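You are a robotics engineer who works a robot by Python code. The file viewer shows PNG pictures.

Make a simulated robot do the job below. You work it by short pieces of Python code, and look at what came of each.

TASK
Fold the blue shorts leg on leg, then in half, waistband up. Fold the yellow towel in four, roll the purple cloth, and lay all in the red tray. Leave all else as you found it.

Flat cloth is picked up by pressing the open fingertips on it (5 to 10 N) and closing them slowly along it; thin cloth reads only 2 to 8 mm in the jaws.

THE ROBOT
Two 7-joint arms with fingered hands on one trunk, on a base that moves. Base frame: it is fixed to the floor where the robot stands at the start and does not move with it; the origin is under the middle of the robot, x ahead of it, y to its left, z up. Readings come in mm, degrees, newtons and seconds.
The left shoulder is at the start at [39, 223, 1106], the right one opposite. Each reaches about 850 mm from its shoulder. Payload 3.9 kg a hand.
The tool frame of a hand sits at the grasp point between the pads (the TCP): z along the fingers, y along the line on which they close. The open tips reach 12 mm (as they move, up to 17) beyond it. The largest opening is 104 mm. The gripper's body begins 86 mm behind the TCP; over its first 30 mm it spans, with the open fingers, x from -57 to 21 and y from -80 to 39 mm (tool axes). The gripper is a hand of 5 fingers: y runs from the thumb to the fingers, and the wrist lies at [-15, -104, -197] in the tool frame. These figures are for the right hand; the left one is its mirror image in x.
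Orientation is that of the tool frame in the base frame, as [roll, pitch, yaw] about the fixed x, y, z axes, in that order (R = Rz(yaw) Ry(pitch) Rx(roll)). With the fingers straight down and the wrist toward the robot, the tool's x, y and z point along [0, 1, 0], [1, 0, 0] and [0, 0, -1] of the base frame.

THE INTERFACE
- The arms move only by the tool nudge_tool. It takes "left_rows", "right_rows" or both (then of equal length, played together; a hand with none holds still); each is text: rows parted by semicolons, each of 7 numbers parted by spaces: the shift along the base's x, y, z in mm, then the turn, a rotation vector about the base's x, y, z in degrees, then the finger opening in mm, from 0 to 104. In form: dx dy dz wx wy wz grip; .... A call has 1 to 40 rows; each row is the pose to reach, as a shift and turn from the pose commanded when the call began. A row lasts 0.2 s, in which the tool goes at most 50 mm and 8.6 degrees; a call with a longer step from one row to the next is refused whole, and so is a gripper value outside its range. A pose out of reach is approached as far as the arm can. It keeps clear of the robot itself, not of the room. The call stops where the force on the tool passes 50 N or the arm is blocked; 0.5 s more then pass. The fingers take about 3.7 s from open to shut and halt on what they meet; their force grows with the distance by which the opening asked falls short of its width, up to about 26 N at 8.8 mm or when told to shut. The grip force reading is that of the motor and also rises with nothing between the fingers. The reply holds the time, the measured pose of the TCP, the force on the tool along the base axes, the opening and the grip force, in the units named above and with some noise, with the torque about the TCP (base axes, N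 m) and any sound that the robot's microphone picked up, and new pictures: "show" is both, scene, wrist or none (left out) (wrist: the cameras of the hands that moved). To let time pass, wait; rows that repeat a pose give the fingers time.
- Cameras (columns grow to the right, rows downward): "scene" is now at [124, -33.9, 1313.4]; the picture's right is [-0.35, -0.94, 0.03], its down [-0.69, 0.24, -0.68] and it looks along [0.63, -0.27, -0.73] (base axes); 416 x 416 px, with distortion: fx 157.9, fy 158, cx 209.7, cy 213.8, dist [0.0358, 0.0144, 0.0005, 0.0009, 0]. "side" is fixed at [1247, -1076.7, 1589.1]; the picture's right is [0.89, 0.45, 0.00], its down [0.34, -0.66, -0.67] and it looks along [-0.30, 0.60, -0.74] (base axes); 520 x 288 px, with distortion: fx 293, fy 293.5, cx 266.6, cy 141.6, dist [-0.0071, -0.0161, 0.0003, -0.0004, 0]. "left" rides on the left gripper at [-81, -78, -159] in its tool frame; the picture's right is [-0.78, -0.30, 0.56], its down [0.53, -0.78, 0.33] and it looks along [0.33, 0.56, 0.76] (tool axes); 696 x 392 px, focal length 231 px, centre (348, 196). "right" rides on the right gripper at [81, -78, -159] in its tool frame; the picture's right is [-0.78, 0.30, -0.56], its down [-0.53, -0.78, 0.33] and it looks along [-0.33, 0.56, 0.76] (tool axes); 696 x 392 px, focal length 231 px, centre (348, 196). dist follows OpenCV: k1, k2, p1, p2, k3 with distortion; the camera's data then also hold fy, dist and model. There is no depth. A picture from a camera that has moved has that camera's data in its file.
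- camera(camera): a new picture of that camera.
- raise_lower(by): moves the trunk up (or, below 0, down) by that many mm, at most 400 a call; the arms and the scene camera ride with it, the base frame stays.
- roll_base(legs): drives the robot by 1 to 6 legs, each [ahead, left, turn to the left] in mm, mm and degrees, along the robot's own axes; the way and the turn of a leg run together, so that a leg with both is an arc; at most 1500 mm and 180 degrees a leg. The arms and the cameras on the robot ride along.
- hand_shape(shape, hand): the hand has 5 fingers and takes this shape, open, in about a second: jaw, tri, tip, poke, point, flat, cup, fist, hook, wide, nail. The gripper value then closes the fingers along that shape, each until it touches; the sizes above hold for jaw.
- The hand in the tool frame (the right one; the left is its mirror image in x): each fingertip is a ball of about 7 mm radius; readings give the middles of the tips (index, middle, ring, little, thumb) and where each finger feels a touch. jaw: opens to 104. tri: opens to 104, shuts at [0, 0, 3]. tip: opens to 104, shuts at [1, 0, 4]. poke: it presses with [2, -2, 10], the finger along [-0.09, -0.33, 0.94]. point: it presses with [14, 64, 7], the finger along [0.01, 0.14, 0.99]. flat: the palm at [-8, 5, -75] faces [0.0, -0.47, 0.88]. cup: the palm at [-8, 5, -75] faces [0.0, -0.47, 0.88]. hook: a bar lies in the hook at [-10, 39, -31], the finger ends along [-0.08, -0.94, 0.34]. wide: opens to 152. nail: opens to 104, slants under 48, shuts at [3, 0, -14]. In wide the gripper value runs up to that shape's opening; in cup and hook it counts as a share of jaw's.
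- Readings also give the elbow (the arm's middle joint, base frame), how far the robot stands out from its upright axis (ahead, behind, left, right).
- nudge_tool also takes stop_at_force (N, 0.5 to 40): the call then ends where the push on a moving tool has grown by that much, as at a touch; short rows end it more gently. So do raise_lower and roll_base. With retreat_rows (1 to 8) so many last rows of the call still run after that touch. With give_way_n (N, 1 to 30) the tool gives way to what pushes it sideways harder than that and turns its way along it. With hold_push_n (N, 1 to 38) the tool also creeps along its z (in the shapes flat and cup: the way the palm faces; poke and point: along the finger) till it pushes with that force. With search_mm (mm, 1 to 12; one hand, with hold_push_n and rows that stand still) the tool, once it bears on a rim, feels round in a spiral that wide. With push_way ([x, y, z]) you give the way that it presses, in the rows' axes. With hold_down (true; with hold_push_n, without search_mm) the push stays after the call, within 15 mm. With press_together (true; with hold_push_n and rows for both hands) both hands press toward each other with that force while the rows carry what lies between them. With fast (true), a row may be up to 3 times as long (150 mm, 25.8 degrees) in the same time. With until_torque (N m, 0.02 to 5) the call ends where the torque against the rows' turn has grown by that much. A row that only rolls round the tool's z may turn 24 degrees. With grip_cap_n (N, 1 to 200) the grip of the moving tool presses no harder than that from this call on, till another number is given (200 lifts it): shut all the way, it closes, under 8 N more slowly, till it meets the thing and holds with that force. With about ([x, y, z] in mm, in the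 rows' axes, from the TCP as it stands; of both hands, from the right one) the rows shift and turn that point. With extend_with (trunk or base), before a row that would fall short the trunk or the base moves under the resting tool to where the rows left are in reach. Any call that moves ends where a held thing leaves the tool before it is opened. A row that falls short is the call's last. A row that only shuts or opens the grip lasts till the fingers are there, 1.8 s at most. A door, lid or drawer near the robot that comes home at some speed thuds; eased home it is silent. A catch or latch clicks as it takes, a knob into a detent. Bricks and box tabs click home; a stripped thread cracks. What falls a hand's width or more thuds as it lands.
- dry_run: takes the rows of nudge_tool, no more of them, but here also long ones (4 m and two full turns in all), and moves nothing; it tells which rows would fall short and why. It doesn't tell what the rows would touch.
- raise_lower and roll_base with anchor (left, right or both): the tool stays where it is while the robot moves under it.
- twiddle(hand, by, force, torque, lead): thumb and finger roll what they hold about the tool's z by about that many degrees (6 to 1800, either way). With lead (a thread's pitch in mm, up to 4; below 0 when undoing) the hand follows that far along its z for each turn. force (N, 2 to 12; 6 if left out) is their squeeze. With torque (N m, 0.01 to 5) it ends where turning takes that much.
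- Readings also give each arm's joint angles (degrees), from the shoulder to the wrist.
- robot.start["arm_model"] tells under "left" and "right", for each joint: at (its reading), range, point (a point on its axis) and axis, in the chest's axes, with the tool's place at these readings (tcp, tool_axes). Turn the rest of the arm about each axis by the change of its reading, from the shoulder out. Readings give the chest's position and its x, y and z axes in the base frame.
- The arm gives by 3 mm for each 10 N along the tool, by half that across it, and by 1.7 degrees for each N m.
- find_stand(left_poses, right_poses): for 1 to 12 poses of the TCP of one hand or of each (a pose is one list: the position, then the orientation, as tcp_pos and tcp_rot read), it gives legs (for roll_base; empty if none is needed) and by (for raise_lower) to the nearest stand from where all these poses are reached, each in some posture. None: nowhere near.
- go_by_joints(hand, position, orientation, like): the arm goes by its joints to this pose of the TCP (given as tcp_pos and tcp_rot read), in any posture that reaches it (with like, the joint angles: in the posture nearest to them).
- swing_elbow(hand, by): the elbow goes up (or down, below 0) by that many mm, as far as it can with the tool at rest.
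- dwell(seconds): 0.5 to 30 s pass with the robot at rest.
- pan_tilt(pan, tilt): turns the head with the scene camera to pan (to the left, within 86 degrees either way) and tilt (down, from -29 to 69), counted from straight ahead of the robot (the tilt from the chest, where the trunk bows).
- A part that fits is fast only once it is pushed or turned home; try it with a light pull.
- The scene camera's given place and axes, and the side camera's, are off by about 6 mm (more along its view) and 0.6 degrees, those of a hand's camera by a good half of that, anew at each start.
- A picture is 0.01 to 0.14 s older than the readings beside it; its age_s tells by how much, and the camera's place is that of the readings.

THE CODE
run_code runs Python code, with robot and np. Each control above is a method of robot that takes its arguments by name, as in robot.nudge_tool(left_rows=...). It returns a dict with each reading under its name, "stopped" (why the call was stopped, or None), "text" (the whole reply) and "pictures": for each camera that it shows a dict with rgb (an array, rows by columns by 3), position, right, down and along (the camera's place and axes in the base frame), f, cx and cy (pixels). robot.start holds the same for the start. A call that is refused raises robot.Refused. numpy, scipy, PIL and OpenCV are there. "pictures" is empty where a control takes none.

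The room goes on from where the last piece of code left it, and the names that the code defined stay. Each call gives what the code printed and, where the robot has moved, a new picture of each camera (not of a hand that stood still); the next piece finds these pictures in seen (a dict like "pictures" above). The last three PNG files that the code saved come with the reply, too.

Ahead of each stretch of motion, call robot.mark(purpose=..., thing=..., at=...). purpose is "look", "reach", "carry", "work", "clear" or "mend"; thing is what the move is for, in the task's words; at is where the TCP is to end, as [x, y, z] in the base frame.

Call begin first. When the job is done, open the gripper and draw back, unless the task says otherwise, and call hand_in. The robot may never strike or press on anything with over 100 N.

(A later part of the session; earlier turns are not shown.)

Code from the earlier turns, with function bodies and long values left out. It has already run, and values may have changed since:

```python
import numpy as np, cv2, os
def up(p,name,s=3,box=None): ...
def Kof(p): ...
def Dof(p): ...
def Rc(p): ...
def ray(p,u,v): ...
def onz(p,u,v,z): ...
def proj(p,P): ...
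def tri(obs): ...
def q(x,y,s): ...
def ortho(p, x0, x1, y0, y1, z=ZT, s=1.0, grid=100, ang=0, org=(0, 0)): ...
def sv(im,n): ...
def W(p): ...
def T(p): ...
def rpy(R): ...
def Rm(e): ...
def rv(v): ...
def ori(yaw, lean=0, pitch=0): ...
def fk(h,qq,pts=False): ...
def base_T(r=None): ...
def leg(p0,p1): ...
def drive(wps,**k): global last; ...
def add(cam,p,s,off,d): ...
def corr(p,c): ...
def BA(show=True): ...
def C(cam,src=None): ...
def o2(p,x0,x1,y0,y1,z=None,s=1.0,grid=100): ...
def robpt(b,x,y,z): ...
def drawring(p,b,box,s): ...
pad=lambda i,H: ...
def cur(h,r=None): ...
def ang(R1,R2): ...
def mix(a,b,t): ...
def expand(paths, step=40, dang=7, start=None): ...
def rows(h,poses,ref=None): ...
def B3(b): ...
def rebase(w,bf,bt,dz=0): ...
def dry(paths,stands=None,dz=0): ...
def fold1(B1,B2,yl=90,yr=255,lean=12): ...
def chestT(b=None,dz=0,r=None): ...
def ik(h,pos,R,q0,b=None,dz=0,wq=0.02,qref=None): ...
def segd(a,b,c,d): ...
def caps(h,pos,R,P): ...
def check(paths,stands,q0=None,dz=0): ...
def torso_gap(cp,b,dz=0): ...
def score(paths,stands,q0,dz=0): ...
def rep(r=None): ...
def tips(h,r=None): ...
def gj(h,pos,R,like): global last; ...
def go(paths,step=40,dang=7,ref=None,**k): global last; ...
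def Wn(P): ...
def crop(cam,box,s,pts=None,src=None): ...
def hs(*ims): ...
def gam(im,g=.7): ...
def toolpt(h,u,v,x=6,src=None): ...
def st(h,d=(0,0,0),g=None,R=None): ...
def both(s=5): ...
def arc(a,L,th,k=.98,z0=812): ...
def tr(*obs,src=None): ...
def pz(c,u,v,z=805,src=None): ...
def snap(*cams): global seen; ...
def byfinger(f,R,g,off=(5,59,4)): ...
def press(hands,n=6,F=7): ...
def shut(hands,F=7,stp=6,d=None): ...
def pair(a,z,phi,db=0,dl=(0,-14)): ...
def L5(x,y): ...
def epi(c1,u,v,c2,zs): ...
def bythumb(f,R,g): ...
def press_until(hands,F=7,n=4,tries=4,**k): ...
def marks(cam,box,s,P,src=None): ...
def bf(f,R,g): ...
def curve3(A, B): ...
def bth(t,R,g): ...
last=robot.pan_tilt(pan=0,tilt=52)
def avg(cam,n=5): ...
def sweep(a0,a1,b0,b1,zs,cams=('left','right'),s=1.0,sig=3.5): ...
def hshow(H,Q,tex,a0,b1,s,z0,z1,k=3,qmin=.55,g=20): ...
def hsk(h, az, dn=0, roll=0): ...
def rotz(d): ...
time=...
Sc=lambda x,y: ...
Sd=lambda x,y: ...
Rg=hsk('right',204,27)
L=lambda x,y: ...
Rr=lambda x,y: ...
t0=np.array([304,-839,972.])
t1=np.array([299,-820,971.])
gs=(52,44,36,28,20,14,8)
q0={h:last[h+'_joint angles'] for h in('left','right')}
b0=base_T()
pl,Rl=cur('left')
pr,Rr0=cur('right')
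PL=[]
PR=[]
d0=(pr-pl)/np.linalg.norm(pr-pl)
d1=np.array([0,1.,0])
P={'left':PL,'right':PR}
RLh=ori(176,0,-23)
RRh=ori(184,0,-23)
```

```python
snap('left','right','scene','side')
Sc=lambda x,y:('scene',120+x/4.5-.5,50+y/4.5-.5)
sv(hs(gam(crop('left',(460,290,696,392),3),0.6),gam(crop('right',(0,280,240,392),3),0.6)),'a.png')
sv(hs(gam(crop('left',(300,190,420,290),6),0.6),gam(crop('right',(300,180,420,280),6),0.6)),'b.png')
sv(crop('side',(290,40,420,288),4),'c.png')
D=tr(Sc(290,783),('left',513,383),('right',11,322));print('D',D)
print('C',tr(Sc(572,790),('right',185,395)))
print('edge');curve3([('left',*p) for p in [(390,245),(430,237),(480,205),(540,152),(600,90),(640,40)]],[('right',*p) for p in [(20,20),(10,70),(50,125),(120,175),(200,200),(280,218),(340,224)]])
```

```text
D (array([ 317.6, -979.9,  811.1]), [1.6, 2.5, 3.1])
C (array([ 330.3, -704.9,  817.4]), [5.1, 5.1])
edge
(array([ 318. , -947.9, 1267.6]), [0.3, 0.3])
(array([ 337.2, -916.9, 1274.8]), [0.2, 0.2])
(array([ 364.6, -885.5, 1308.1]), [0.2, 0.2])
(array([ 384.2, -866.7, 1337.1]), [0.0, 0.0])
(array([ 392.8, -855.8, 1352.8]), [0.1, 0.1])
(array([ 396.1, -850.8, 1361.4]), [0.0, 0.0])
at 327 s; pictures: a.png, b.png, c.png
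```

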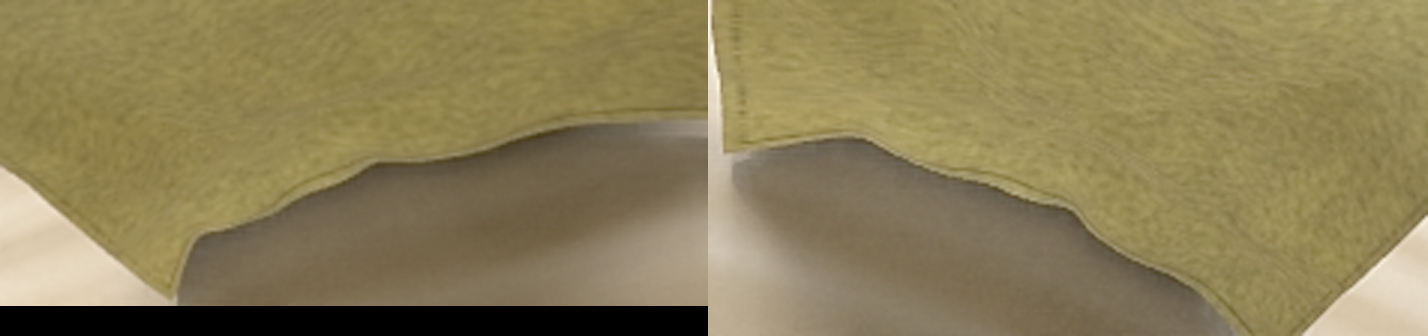

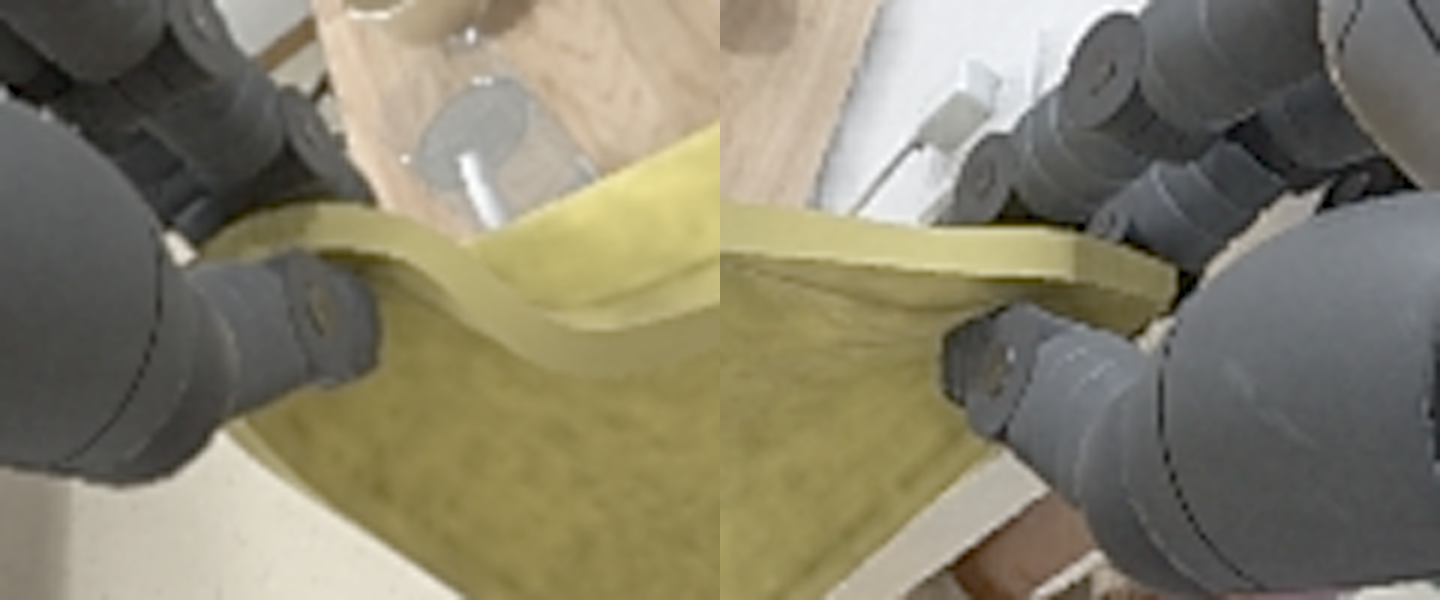

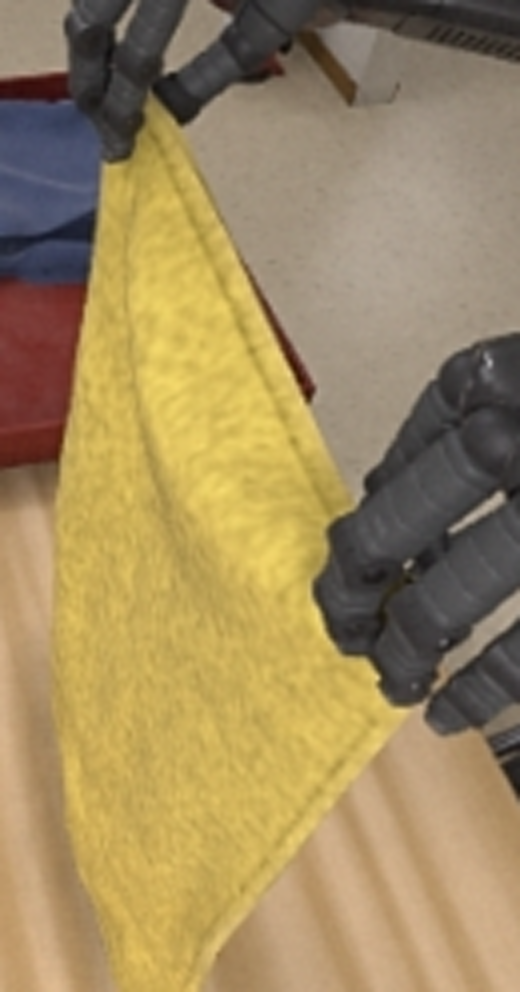

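```python
RLh=ori(176,0,-26);RRh=ori(184,0,-26)
go({'left':[((305,-977,1300),RLh,0)],'right':[((305,-723,1300),RRh,0)]},step=10)
b=base_T();drive([[b[0]+250,b[1],180]]);rep();time.sleep(1.5)
q0={h:last[h+'_joint angles'] for h in('left','right')};b0=base_T()
bl,br=cur('left')[0][1],cur('right')[0][1]
def two(a,z,pitch,g=0,dl=(0,0,0),dr=(0,0,0)): return ((np.array([a,bl,z])+dl,ori(176,0,pitch),g),(np.array([a,br,z])+dr,ori(184,0,pitch),g))
def mk(ws): return {'left':[w[0] for w in ws],'right':[w[1] for w in ws]}
P=mk([two(520,1278,-24),two(460,1235,-21),two(370,1140,-16),two(275,1035,-12)])
check(P,[b0]*4,q0);print(dry(P))
snap('scene','side')
```

```text
[[-250.0, -0.2, 0.1]] None [1045.6 -855.5 -179.8]
t 330.5 stopped: None base [1045.6 -855.5 -179.8] chest z 1215.0
left [ 557.8 -977.3 1301.6] y [-0.9   0.06  0.44] z [-0.44  0.03 -0.9 ] F [-0.4 -0.1  0.2] w 0.0 gf 26.2 q [126, 43, -88, 114, 65, -79, 71]
right [ 557.1 -723.1 1301.4] y [-0.9  -0.06  0.44] z [-0.44 -0.03 -0.9 ] F [ 0.2 -0.7 -0.3] w 0.0 gf 25.9 q [92, 33, -46, 115, 46, -105, 53]
0  l e0 q[122, 40, -91, 108, 63, -75, 68] elb[811, -1276, 1350] r e0 q[89, 32, -48, 109, 44, -99, 50] elb[748, -471, 1220] gap 68
1  l e0 q[116, 36, -94, 97, 61, -68, 64] elb[785, -1257, 1329] r e0 q[85, 30, -51, 98, 41, -90, 45] elb[742, -482, 1201] gap 67
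2  l e0 q[104, 27, -97, 75, 61, -56, 55] elb[743, -1211, 1283] r e0 q[80, 24, -55, 76, 39, -74, 38] elb[730, -517, 1172] gap 65
3  l e0 q[90, 5, -90, 26, 72, -43, 25] elb[707, -1089, 1210] r e0 q[82, 5, -55, 28, 42, -50, 18] elb[708, -620, 1178] gap 64
every row is in reach
at 332 s; pictures: scene, right, left, side
```

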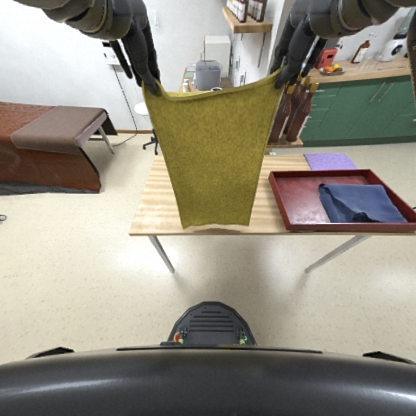

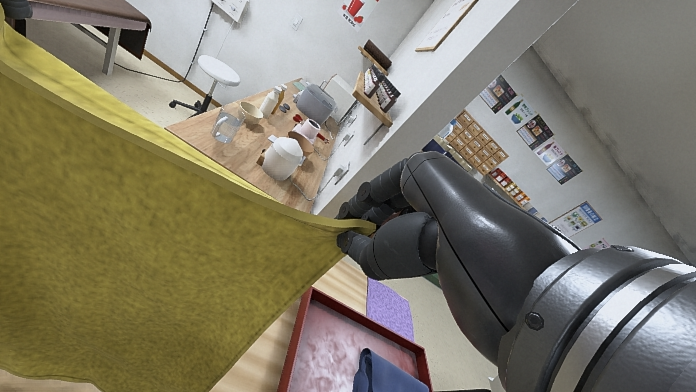

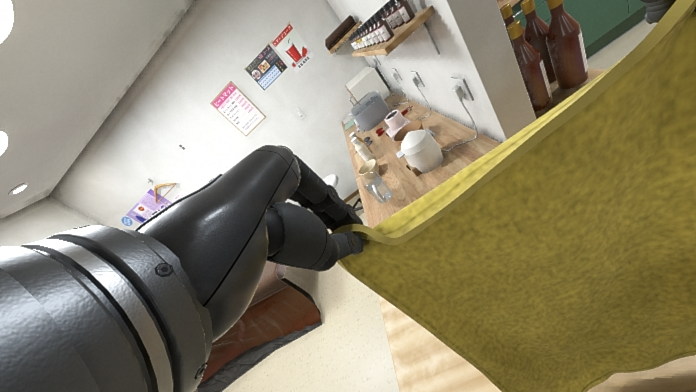

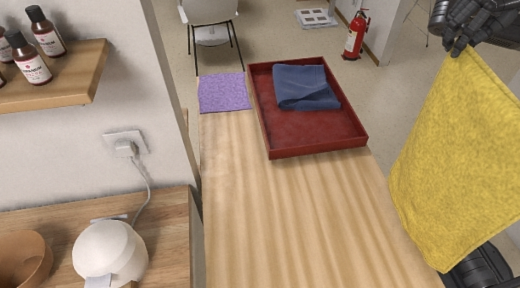

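```python
P=mk([two(515,1279,-25),two(455,1238,-24),two(360,1145,-23),two(258,1035,-22)])
print(dry(P))
robot.mark(purpose='work',thing='yellow towel',at=W(P['right'][-1][0]).tolist())
go(P,step=[16,20,24,24]);rep();time.sleep(0.5)
snap('scene','side','left','right')
sv(hs(*[o2(C(c),200,640,-1060,-640,z=805,s=1.1) for c in ('scene','left','right')]),'a.png')
```

```text
every row is in reach
t 340.4 stopped: None base [1045.6 -855.5 -179.8] chest z 1216.9
left [ 256.  -977.3 1034.3] y [-0.92  0.07  0.38] z [-0.38  0.03 -0.93] F [ 0.1 -0.2  0.2] w 0.0 gf 26.6 q [89, 11, -97, 37, 59, -32, 43]
right [ 256.2 -723.3 1034.9] y [-0.92 -0.07  0.38] z [-0.38 -0.03 -0.93] F [ 0.5 -0.4 -0.1] w 0.0 gf 26.4 q [77, 9, -57, 38, 33, -42, 28]
  * left joints allow a turn about the tool's z of : [0.0, -30.0]
  * right joints allow a turn about the tool's z of : [40.0, -20.0]
at 341 s; pictures: scene, right, left, side, a.png
```

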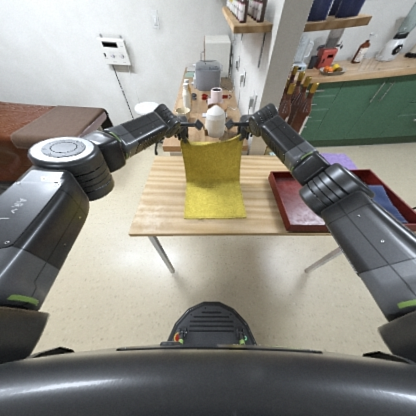

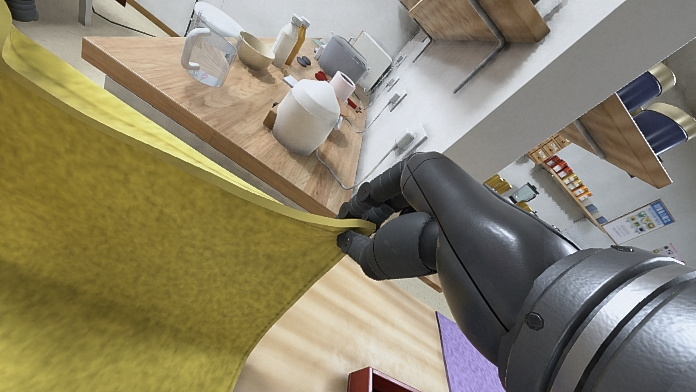

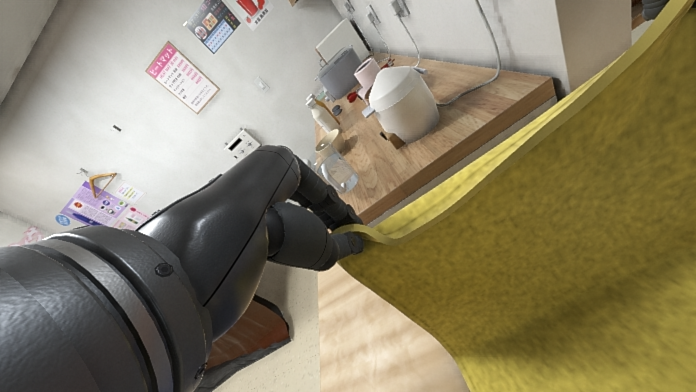

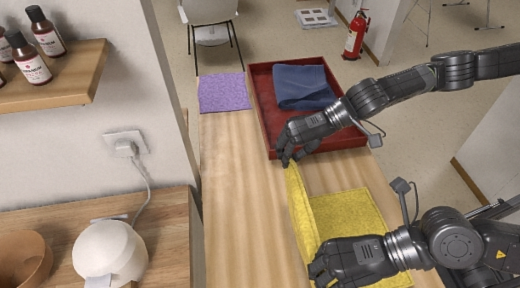

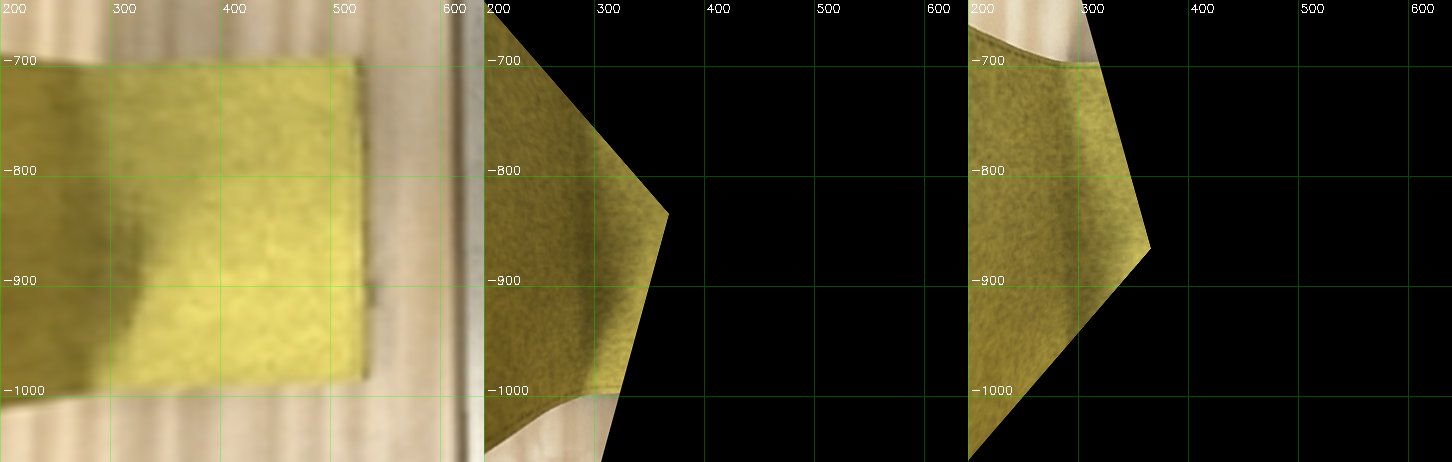

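```python
bl,br=-974,-720
P=mk([two(305,1030,-22),two(380,1000,-25),two(447,938,-29),two(480,880,-32),two(492,850,-33)])
print(dry(P))
robot.mark(purpose='work',thing='yellow towel',at=W([503,br,830]).tolist())
go(P,step=[25,25,25,20,15]);rep();time.sleep(0.5)
snap('scene','side','left','right')
sv(hs(*[gam(o2(C(c),400,600,-1040,-660,z=805,s=2.2,grid=50),0.7) for c in ('left','right')],gam(o2(C('side'),400,600,-1040,-660,z=805,s=2.2,grid=50),.8)),'a.png')
```

```text
every row is in reach
t 345.9 stopped: None base [1045.6 -855.5 -179.8] chest z 1214.4
left [ 493.  -973.5  850.3] y [-0.84  0.05  0.54] z [-0.54  0.03 -0.84] F [ 0.  -0.3  0.3] w 0.0 gf 25.8 q [66, 36, -105, 100, -16, -63, 107]
right [ 492.  -719.7  849.5] y [-0.84 -0.06  0.54] z [-0.54 -0.03 -0.84] F [ 0.2 -0.2  0.1] w 0.0 gf 25.8 q [33, 35, -61, 100, -21, -52, 76]
  * left joints allow a turn about the tool's z of : [330.0, -160.0]
  * right joints allow a turn about the tool's z of : [140.0, -330.0]
at 346 s; pictures: scene, right, left, side, a.png
```

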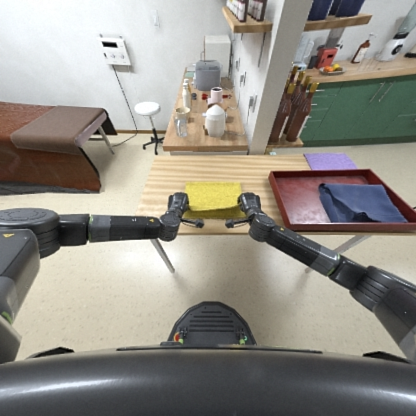

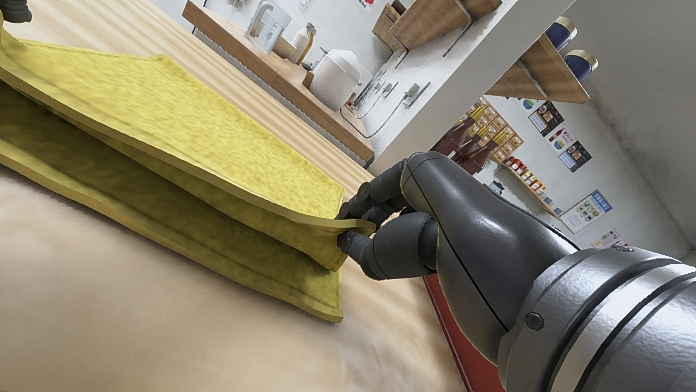

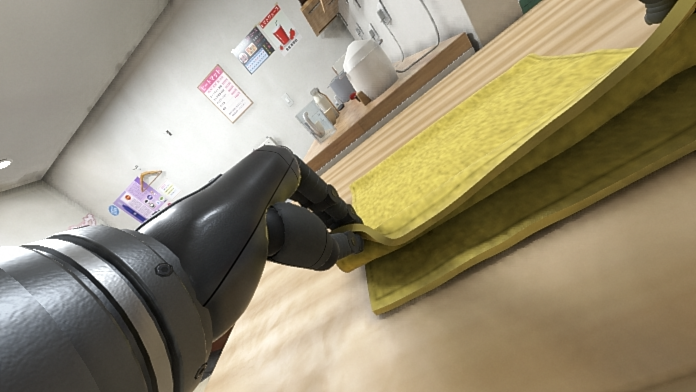

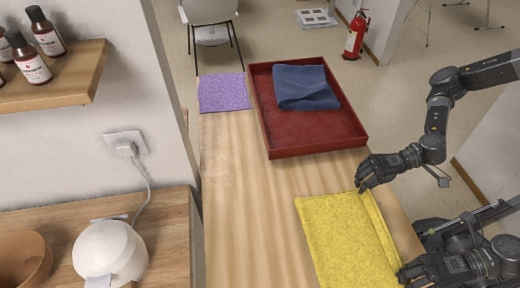

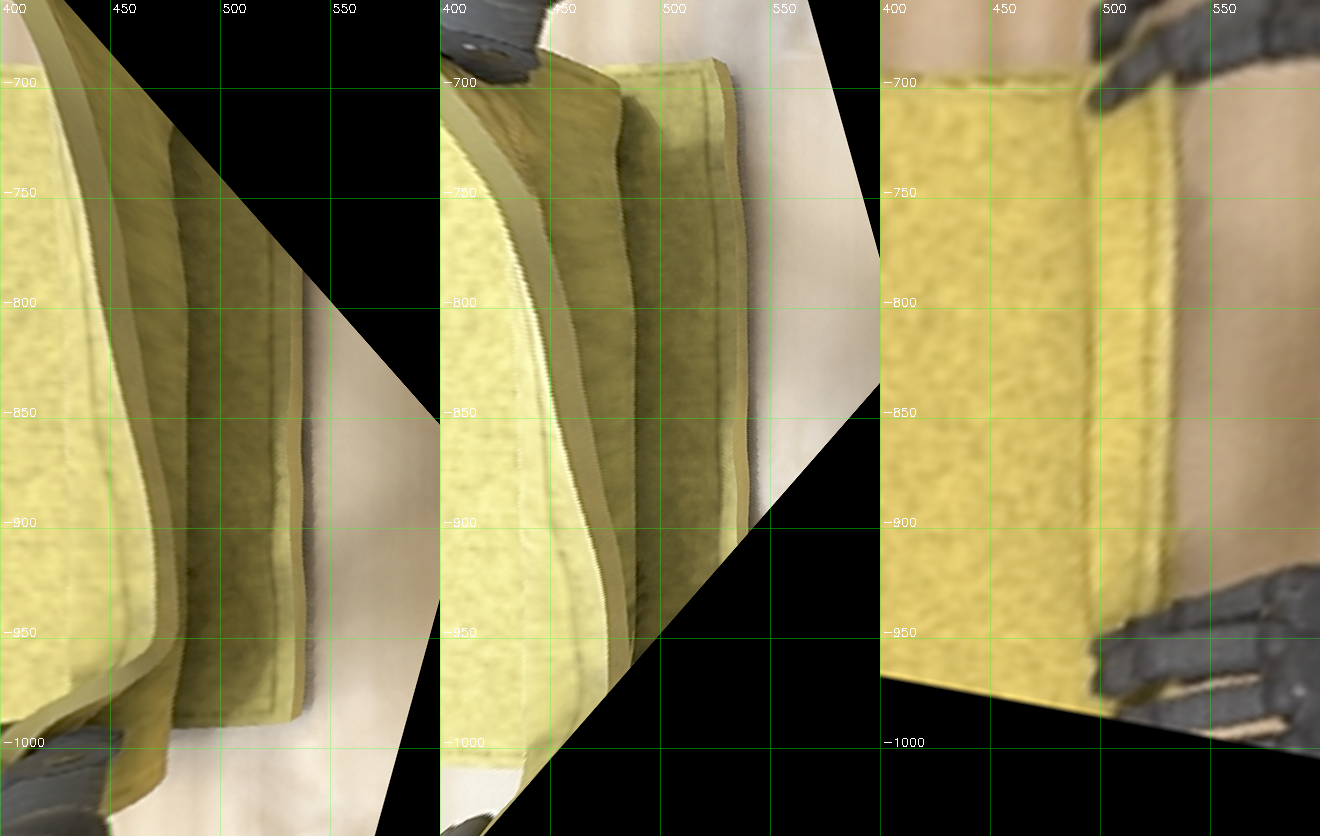

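```python
avg('side',3)
sv(hs(crop('side',(285,175,385,235),8),gam(crop('left',(325,165,415,325),4),.6)),'a.png')
sv(hs(gam(crop('right',(310,165,400,335),5),.6),gam(crop('left',(490,30,660,120),5),.6)),'b.png')
print('fold +b',tr(('side',295.5,198),('left',529,56),('right',343,184)))
print('fold -b',tr(('left',351,184),('right',163,54)))
for h in('left','right'):print(tips(h).round())
```

```text
fold +b (array([ 297.5, -699.5,  817. ]), [1.1, 3.9, 4.0])
fold -b (array([ 315.6, -989.4,  824.1]), [1.5, 1.5])
[[  486.  -966.   849.]
 [  486.  -983.   847.]
 [  491. -1002.   850.]
 [  495. -1017.   861.]
 [  499.  -975.   841.]]
[[ 483. -730.  850.]
 [ 484. -709.  850.]
 [ 489. -692.  850.]
 [ 494. -677.  862.]
 [ 492. -722.  848.]]
at 346 s; pictures: a.png, b.png
```

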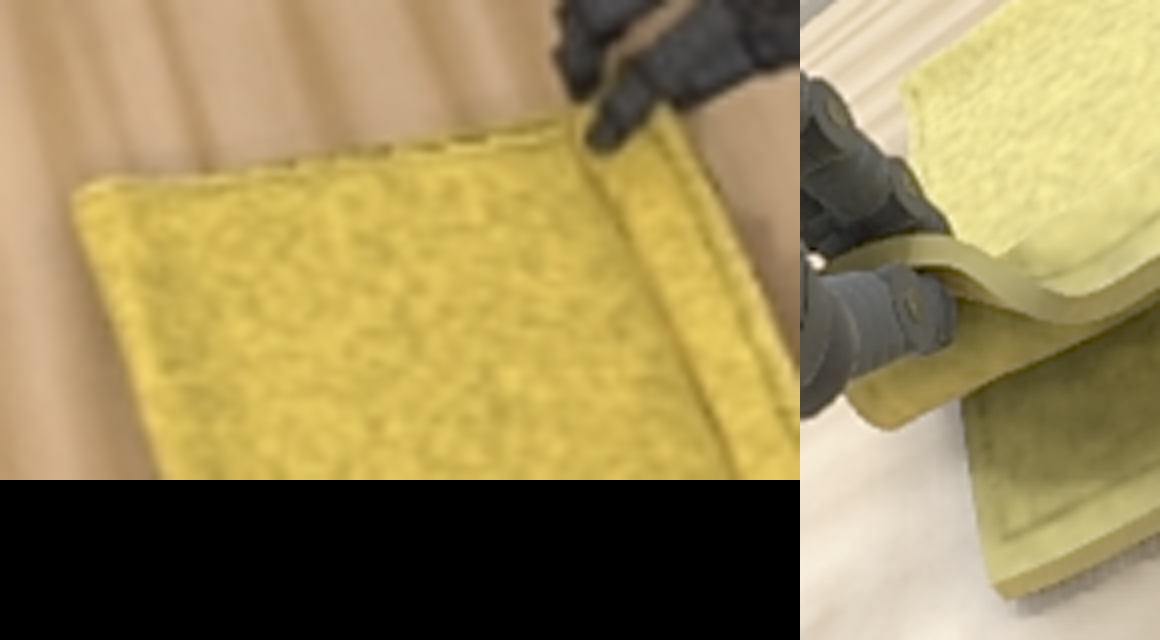

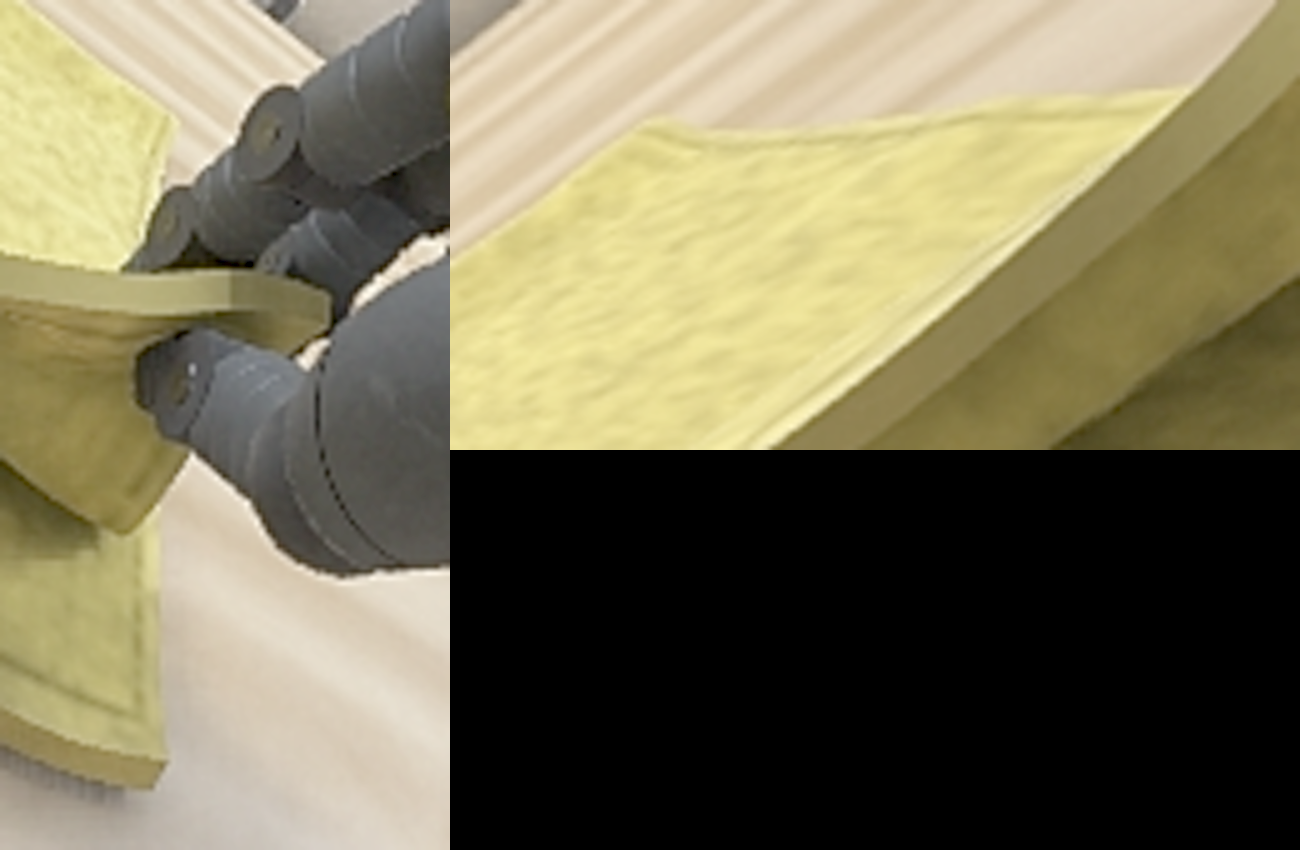

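```python
robot.mark(purpose='mend',thing='yellow towel',at=W([498,br,835]).tolist())
bl,br=-972,-718
P=mk([two(440,915,-29),two(365,975,-25),two(283,1012,-23),two(283,1005,-23),two(340,975,-25),two(400,925,-28),two(455,872,-32),two(488,840,-35)])
print(dry(P))
go(P,step=[32,32,26,10,22,26,26,16]);rep();time.sleep(0.3)
snap('scene','left','right');avg('side',3)
sv(hs(*[gam(o2(C(c),400,600,-1040,-660,z=805,s=2.2,grid=50),0.7) for c in ('left','right')],gam(o2(C('side'),250,600,-1040,-660,z=812,s=2.2,grid=50),.8)),'a.png')
```

```text
every row is in reach
t 351.4 stopped: None base [1045.6 -855.5 -179.8] chest z 1215.7
left [ 487.9 -971.9  840.5] y [-0.82  0.06  0.58] z [-0.57  0.04 -0.82] F [-0.1 -0.8  0.4] w 0.0 gf 26.1 q [64, 35, -105, 97, -21, -62, 110]
right [ 487.9 -718.3  840.5] y [-0.82 -0.06  0.57] z [-0.57 -0.04 -0.82] F [ 0.3  0.  -0.2] w 0.0 gf 25.9 q [30, 34, -59, 98, -26, -49, 78]
  * left joints allow a turn about the tool's z of : [330.0, -160.0]
  * right joints allow a turn about the tool's z of : [130.0, -320.0]
at 352 s; pictures: scene, right, left, side, a.png
```

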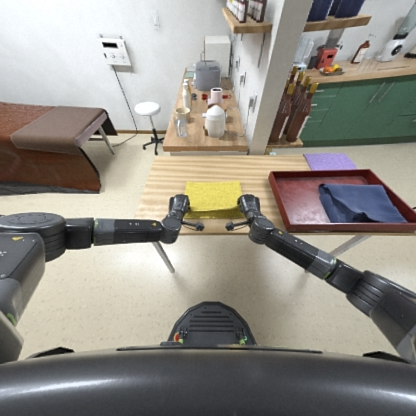

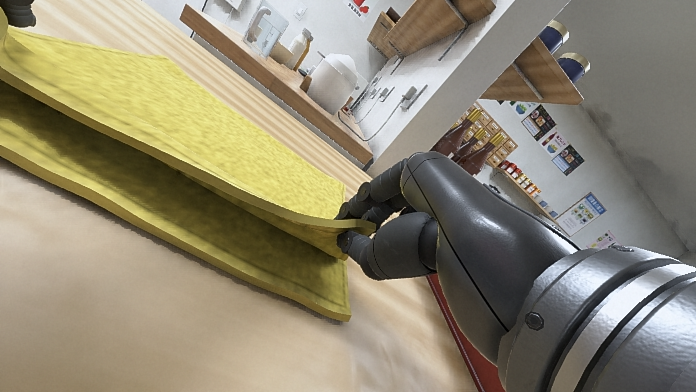

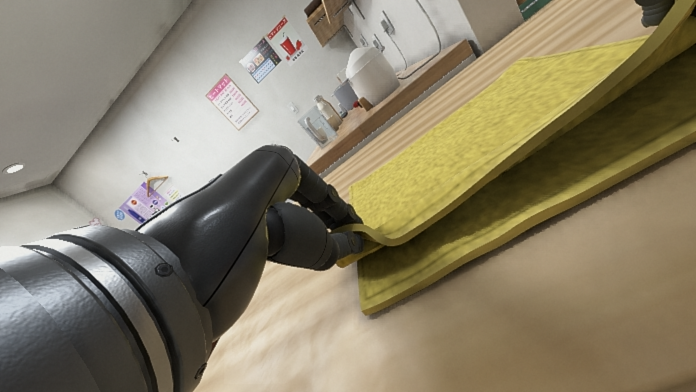

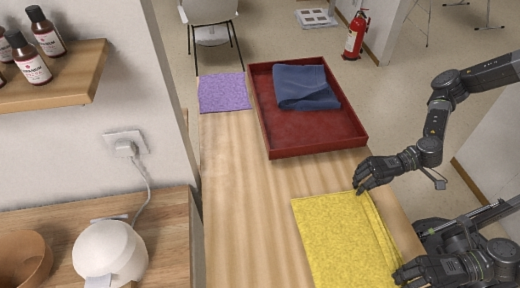

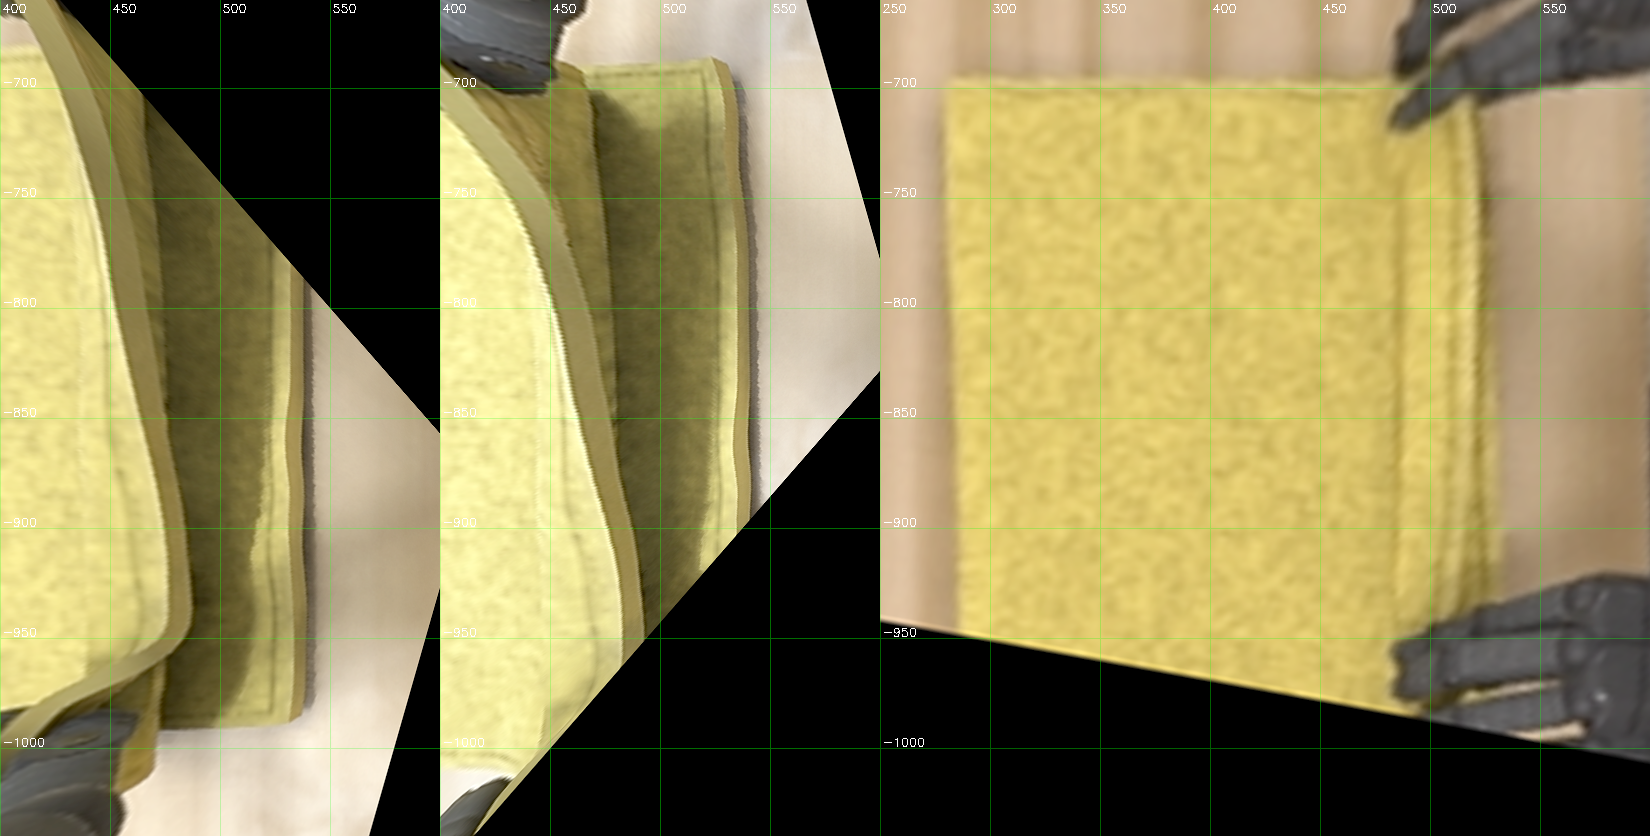

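```python
robot.mark(purpose='work',thing='yellow towel',at=W([498,br,829]).tolist())
go(mk([two(498,829,-36)]),step=8)
robot.mark(purpose='clear',thing='yellow towel',at=W([560,br,900]).tolist())
go(mk([two(498,830,-36,20)]))
P=mk([two(520,834,-36,24),two(548,856,-34,30),two(560,905,-25,44)])
print(dry(P));go(P,step=[11,18,25]);rep();time.sleep(0.3)
snap('scene','left','right');avg('side',3)
sv(hs(*[gam(o2(C(c),250,600,-1040,-660,z=811,s=1.6,grid=50),0.7) for c in ('left','right','side')]),'a.png')
```

```text
every row is in reach
t 355.9 stopped: None base [1045.6 -855.5 -179.8] chest z 1214.9
left [ 560.7 -972.5  905.4] y [-0.9   0.06  0.42] z [-0.42  0.03 -0.91] F [ 0.2 -0.8  0.1] w 41.8 gf 0.1 q [71, 43, -102, 120, -1, -72, 97]
right [ 561.1 -717.8  905.3] y [-0.91 -0.06  0.42] z [-0.42 -0.04 -0.91] F [ 0.2  0.1 -0.2] w 43.7 gf 0.1 q [34, 41, -58, 121, -5, -69, 66]
  * left joints allow a turn about the tool's z of : [90.0, -90.0]
  * right joints allow a turn about the tool's z of : [90.0, -280.0]
at 356 s; pictures: scene, right, left, side, a.png
```

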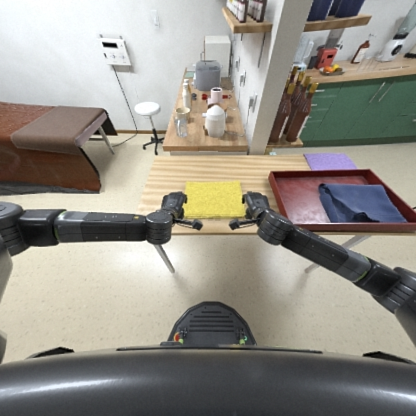

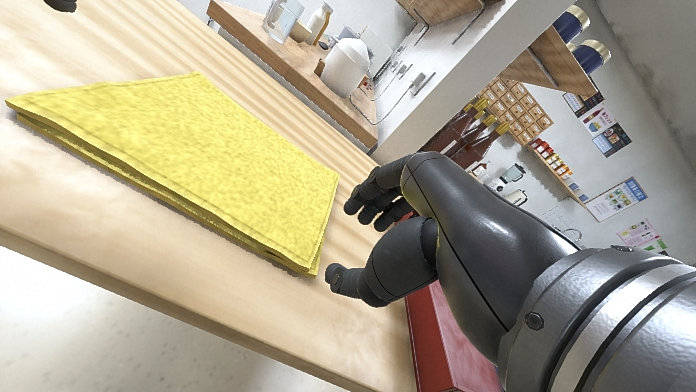

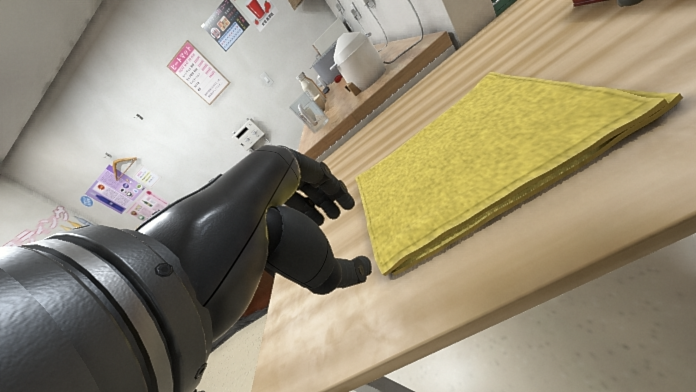

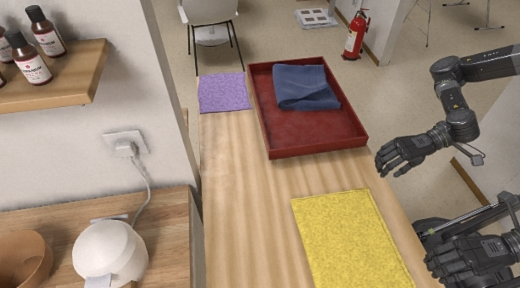

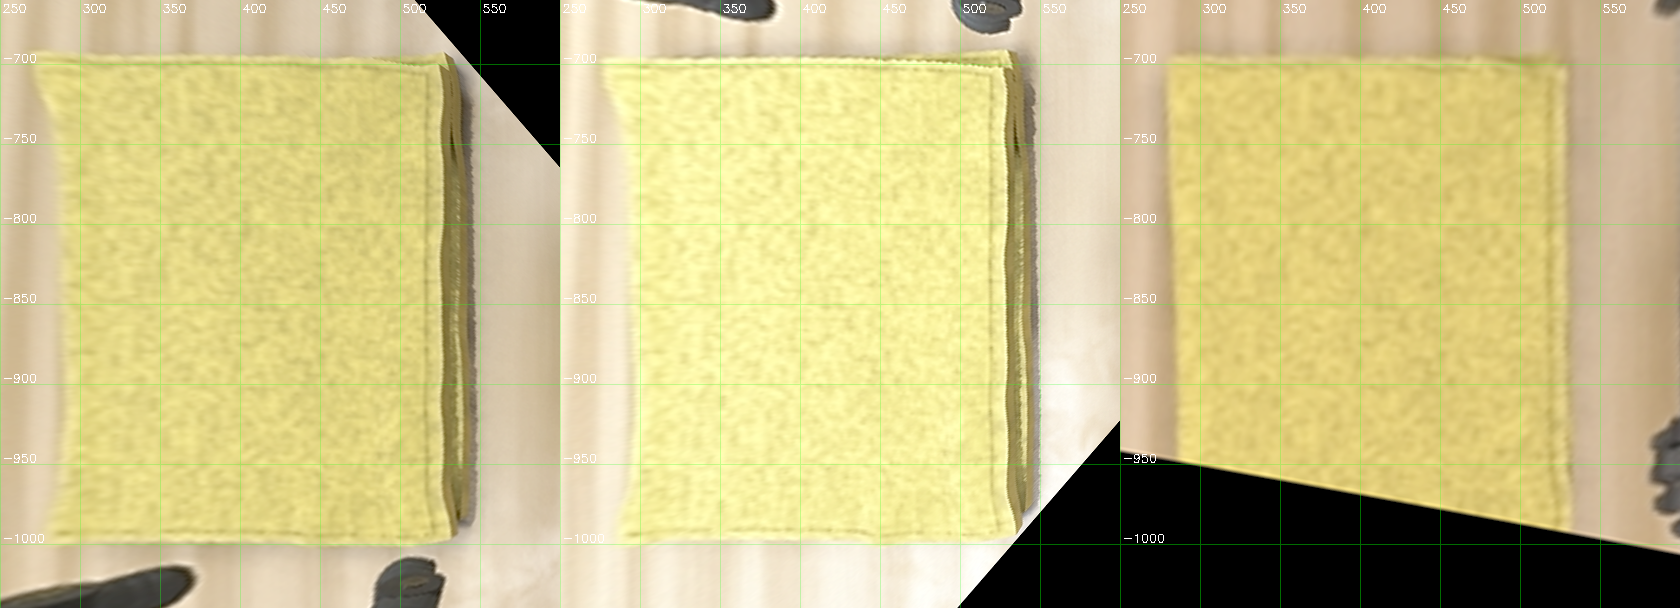

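```python
q0={h:last[h+'_joint angles'] for h in('left','right')};b0=base_T()
def tw(b,z,pl_,pr_,g=0,al=508,ar=312,yl=90,yr=270): return ((np.array([al,b,z],float),ori(yl,0,pl_),g),(np.array([ar,b,z],float),ori(yr,0,pr_),g))
PP=mk([((np.array([540,-850,930.]),ori(135,0,-10),60),(np.array([420,-690,930.]),ori(225,0,-10),60)),tw(-700,880,2,-2,60),tw(-700,811,4,-4,60),tw(-700,1000,0,0),tw(-620,1150,0,-5,al=530,ar=334),tw(-330,1140,0,-10,al=530,ar=334),tw(-360,1085,0,-10,al=530,ar=334),tw(-500,925,0,-5,al=530,ar=334),tw(-430,885,12,-22,al=530,ar=334),tw(-378,840,24,-33,al=530,ar=334),tw(-330,910,20,-25,al=530,ar=334)])
for bs in ([900,-570,180],[930,-500,180],[880,-500,180],[900,-450,180],[900,-450,195],[900,-600,170]):
    print(bs,score(PP,[np.array(bs,float)]*len(PP['left']),q0))
o=check(PP,[np.array([900,-500,180.])]*len(PP['left']),q0)
```

```text
[900, -570, 180] {'err': 26, 'gap': 48, 'torso': 143, 'marg': 3}
[930, -500, 180] {'err': 64, 'gap': 39, 'torso': 137, 'marg': 3}
[880, -500, 180] {'err': 35, 'gap': 88, 'torso': 136, 'marg': 3}
[900, -450, 180] {'err': 66, 'gap': 88, 'torso': 125, 'marg': 3}
[900, -450, 195] {'err': 27, 'gap': 88, 'torso': 126, 'marg': 5}
[900, -600, 170] {'err': 43, 'gap': 16, 'torso': 136, 'marg': 3}
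0  l e0 q[90, 95, -110, 116, 113, -30, -44] elb[896, -1051, 1207] r e0 q[56, -2, -66, 82, 29, -64, 29] elb[615, -308, 1036] gap 140
1  l e0 q[86, 58, -109, 103, 115, -46, -61] elb[699, -990, 1193] r e35 q[76, -20, -89, 15, 117, -50, -69] elb[597, -407, 1138] gap 88
2  l e0 q[79, 53, -111, 97, 112, -40, -64] elb[682, -974, 1165] r e46 q[69, -20, -90, 13, 120, -43, -77] elb[609, -407, 1103] gap 88
3  l e0 q[98, 62, -102, 108, 121, -59, -55] elb[719, -1004, 1231] r e27 q[89, -20, -90, 17, 120, -60, -60] elb[587, -407, 1203] gap 88
4  l e0 q[115, 52, -95, 110, 128, -66, -35] elb[688, -969, 1300] r e0 q[102, -9, -85, 26, 126, -77, -56] elb[573, -346, 1278] gap 94
5  l e0 q[115, 4, -98, 86, 123, -50, -14] elb[588, -728, 1348] r e0 q[97, 33, -81, 52, 130, -86, -67] elb[604, -116, 1249] gap 99
6  l e0 q[112, 9, -103, 94, 118, -44, -13] elb[582, -757, 1327] r e0 q[92, 32, -82, 57, 129, -78, -68] elb[601, -119, 1222] gap 99
7  l e0 q[99, 30, -117, 108, 105, -31, -24] elb[596, -869, 1245] r e0 q[80, 14, -88, 50, 121, -60, -66] elb[571, -216, 1155] gap 94
8  l e0 q[99, 8, -121, 95, 100, -35, -9] elb[563, -751, 1249] r e0 q[68, 22, -76, 44, 133, -66, -90] elb[601, -171, 1097] gap 99
9  l e0 q[93, -10, -122, 76, 103, -46, -9] elb[568, -650, 1215] r e3 q[64, 12, -68, 8, 141, -86, -114] elb[594, -228, 1077] gap 77
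10  l e0 q[98, -12, -115, 74, 108, -50, -10] elb[573, -636, 1245] r e0 q[68, 30, -72, 39, 136, -78, -96] elb[614, -131, 1108] gap 94
at 356 s; pictures: none, as the robot has not moved
```

```python
for a in (880,850):
 for b1,b2,hd in ((-760,-380,180),(-720,-330,180),(-720,-330,190),(-680,-300,195)):
    s1=np.array([a,b1,hd],float);s2=np.array([a,b2,hd],float)
    Q={h:PP[h][1:] for h in PP}
    Q['left'][3]=tw(-700,1145,0,-5)[0];Q['right'][3]=tw(-700,1145,0,-5)[1]
    print(a,b1,b2,hd,score(Q,[s1]*4+[s2]*6,q0))
s1=np.array([860,-740,180.]);s2=np.array([880,-360,180.])
o=check(Q,[s1]*4+[s2]*6,q0)
```

```text
880 -760 -380 180 {'err': 0, 'gap': 88, 'torso': 134, 'marg': 10}
880 -720 -330 180 {'err': 0, 'gap': 88, 'torso': 128, 'marg': 4}
880 -720 -330 190 {'err': 0, 'gap': 88, 'torso': 136, 'marg': 12}
880 -680 -300 195 {'err': 0, 'gap': 88, 'torso': 140, 'marg': 16}
850 -760 -380 180 {'err': 0, 'gap': 88, 'torso': 107, 'marg': 10}
850 -720 -330 180 {'err': 0, 'gap': 88, 'torso': 107, 'marg': 10}
850 -720 -330 190 {'err': 0, 'gap': 88, 'torso': 107, 'marg': 14}
850 -680 -300 195 {'err': 0, 'gap': 88, 'torso': 112, 'marg': 16}
0  l e0 q[68, 26, -87, 106, 76, -54, -14] elb[570, -1090, 1096] r e0 q[54, 8, -34, 57, 67, -85, -65] elb[577, -481, 1033] gap 88
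1  l e0 q[62, 24, -91, 98, 71, -50, -17] elb[578, -1077, 1067] r e0 q[51, 6, -33, 46, 68, -78, -76] elb[586, -493, 1019] gap 88
2  l e0 q[78, 28, -79, 111, 87, -62, -9] elb[555, -1098, 1153] r e0 q[64, 9, -33, 63, 69, -96, -54] elb[551, -478, 1081] gap 88
3  l e0 q[93, 25, -69, 107, 102, -74, -6] elb[543, -1082, 1232] r e0 q[78, 7, -27, 59, 76, -104, -47] elb[527, -485, 1158] gap 94
4  l e0 q[92, 27, -68, 108, 102, -74, -6] elb[567, -712, 1228] r e0 q[75, 7, -25, 62, 77, -101, -47] elb[550, -104, 1141] gap 99
5  l e0 q[86, 33, -71, 114, 99, -70, -10] elb[584, -746, 1194] r e0 q[69, 5, -28, 63, 75, -96, -49] elb[558, -117, 1109] gap 99
6  l e0 q[66, 58, -77, 117, 97, -58, -39] elb[693, -849, 1137] r e0 q[65, -13, -38, 38, 64, -75, -59] elb[577, -221, 1090] gap 94
7  l e0 q[68, 39, -84, 113, 78, -65, -19] elb[622, -775, 1113] r e0 q[52, -2, -27, 47, 76, -75, -74] elb[604, -156, 1022] gap 99
8  l e0 q[69, 22, -91, 102, 70, -72, -9] elb[580, -687, 1096] r e0 q[49, 1, -19, 35, 86, -78, -94] elb[612, -137, 1010] gap 98
9  l e0 q[74, 17, -86, 103, 75, -76, -6] elb[563, -660, 1122] r e0 q[49, 8, -21, 56, 81, -84, -75] elb[615, -95, 1011] gap 94
at 356 s; pictures: none, as the robot has not moved
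```

```python
robot.mark(purpose='reach',thing='yellow towel',at=W([507,-705,811]).tolist())
drive([[865,-745,180]])
q0={h:last[h+'_joint angles'] for h in('left','right')};b0=base_T()
P={'left':[((470,-800,915),ori(133,0,-10),46),((507,-705,855),ori(90,0,4),46)],'right':[((325,-650,915),ori(227,0,-14),46),((312,-704,855),ori(270,0,-4),46)]}
ex=expand(P,30,10);print(score(ex,[b0]*len(ex['left']),q0),dry(P))
go(P,step=30,dang=7.5);rep()
snap('scene','left','right','side')
sv(hs(*[gam(o2(C(c),250,570,-800,-630,z=808,s=2.5,grid=50),0.7) for c in ('left','right')]),'a.png')
```

```text
[[180.5, -110.8, -0.2]] None [ 868.9 -739.  -180. ]
{'err': 0, 'gap': 88, 'torso': 136, 'marg': 4} every row is in reach
t 362.3 stopped: None base [ 868.9 -739.  -180. ] chest z 1215.0
left [ 507.8 -705.6  855.8] y [ 0.    1.   -0.07] z [ 0.   -0.07 -1.  ] F [-0.2 -0.6  0.9] w 44.4 gf 0.0 q [66, 25, -88, 103, 75, -54, -15]
right [ 313.  -705.1  855.1] y [ 0.   -1.    0.07] z [-0.   -0.07 -1.  ] F [ 0.1 -0.1  0.3] w 45.9 gf 0.0 q [67, 18, -73, 53, 104, -63, -68]
  * left joints allow a turn about the tool's z of : [160.0, -170.0]
  * right joints allow a turn about the tool's z of : [190.0, -20.0]
at 362 s; pictures: scene, right, left, side, a.png
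```

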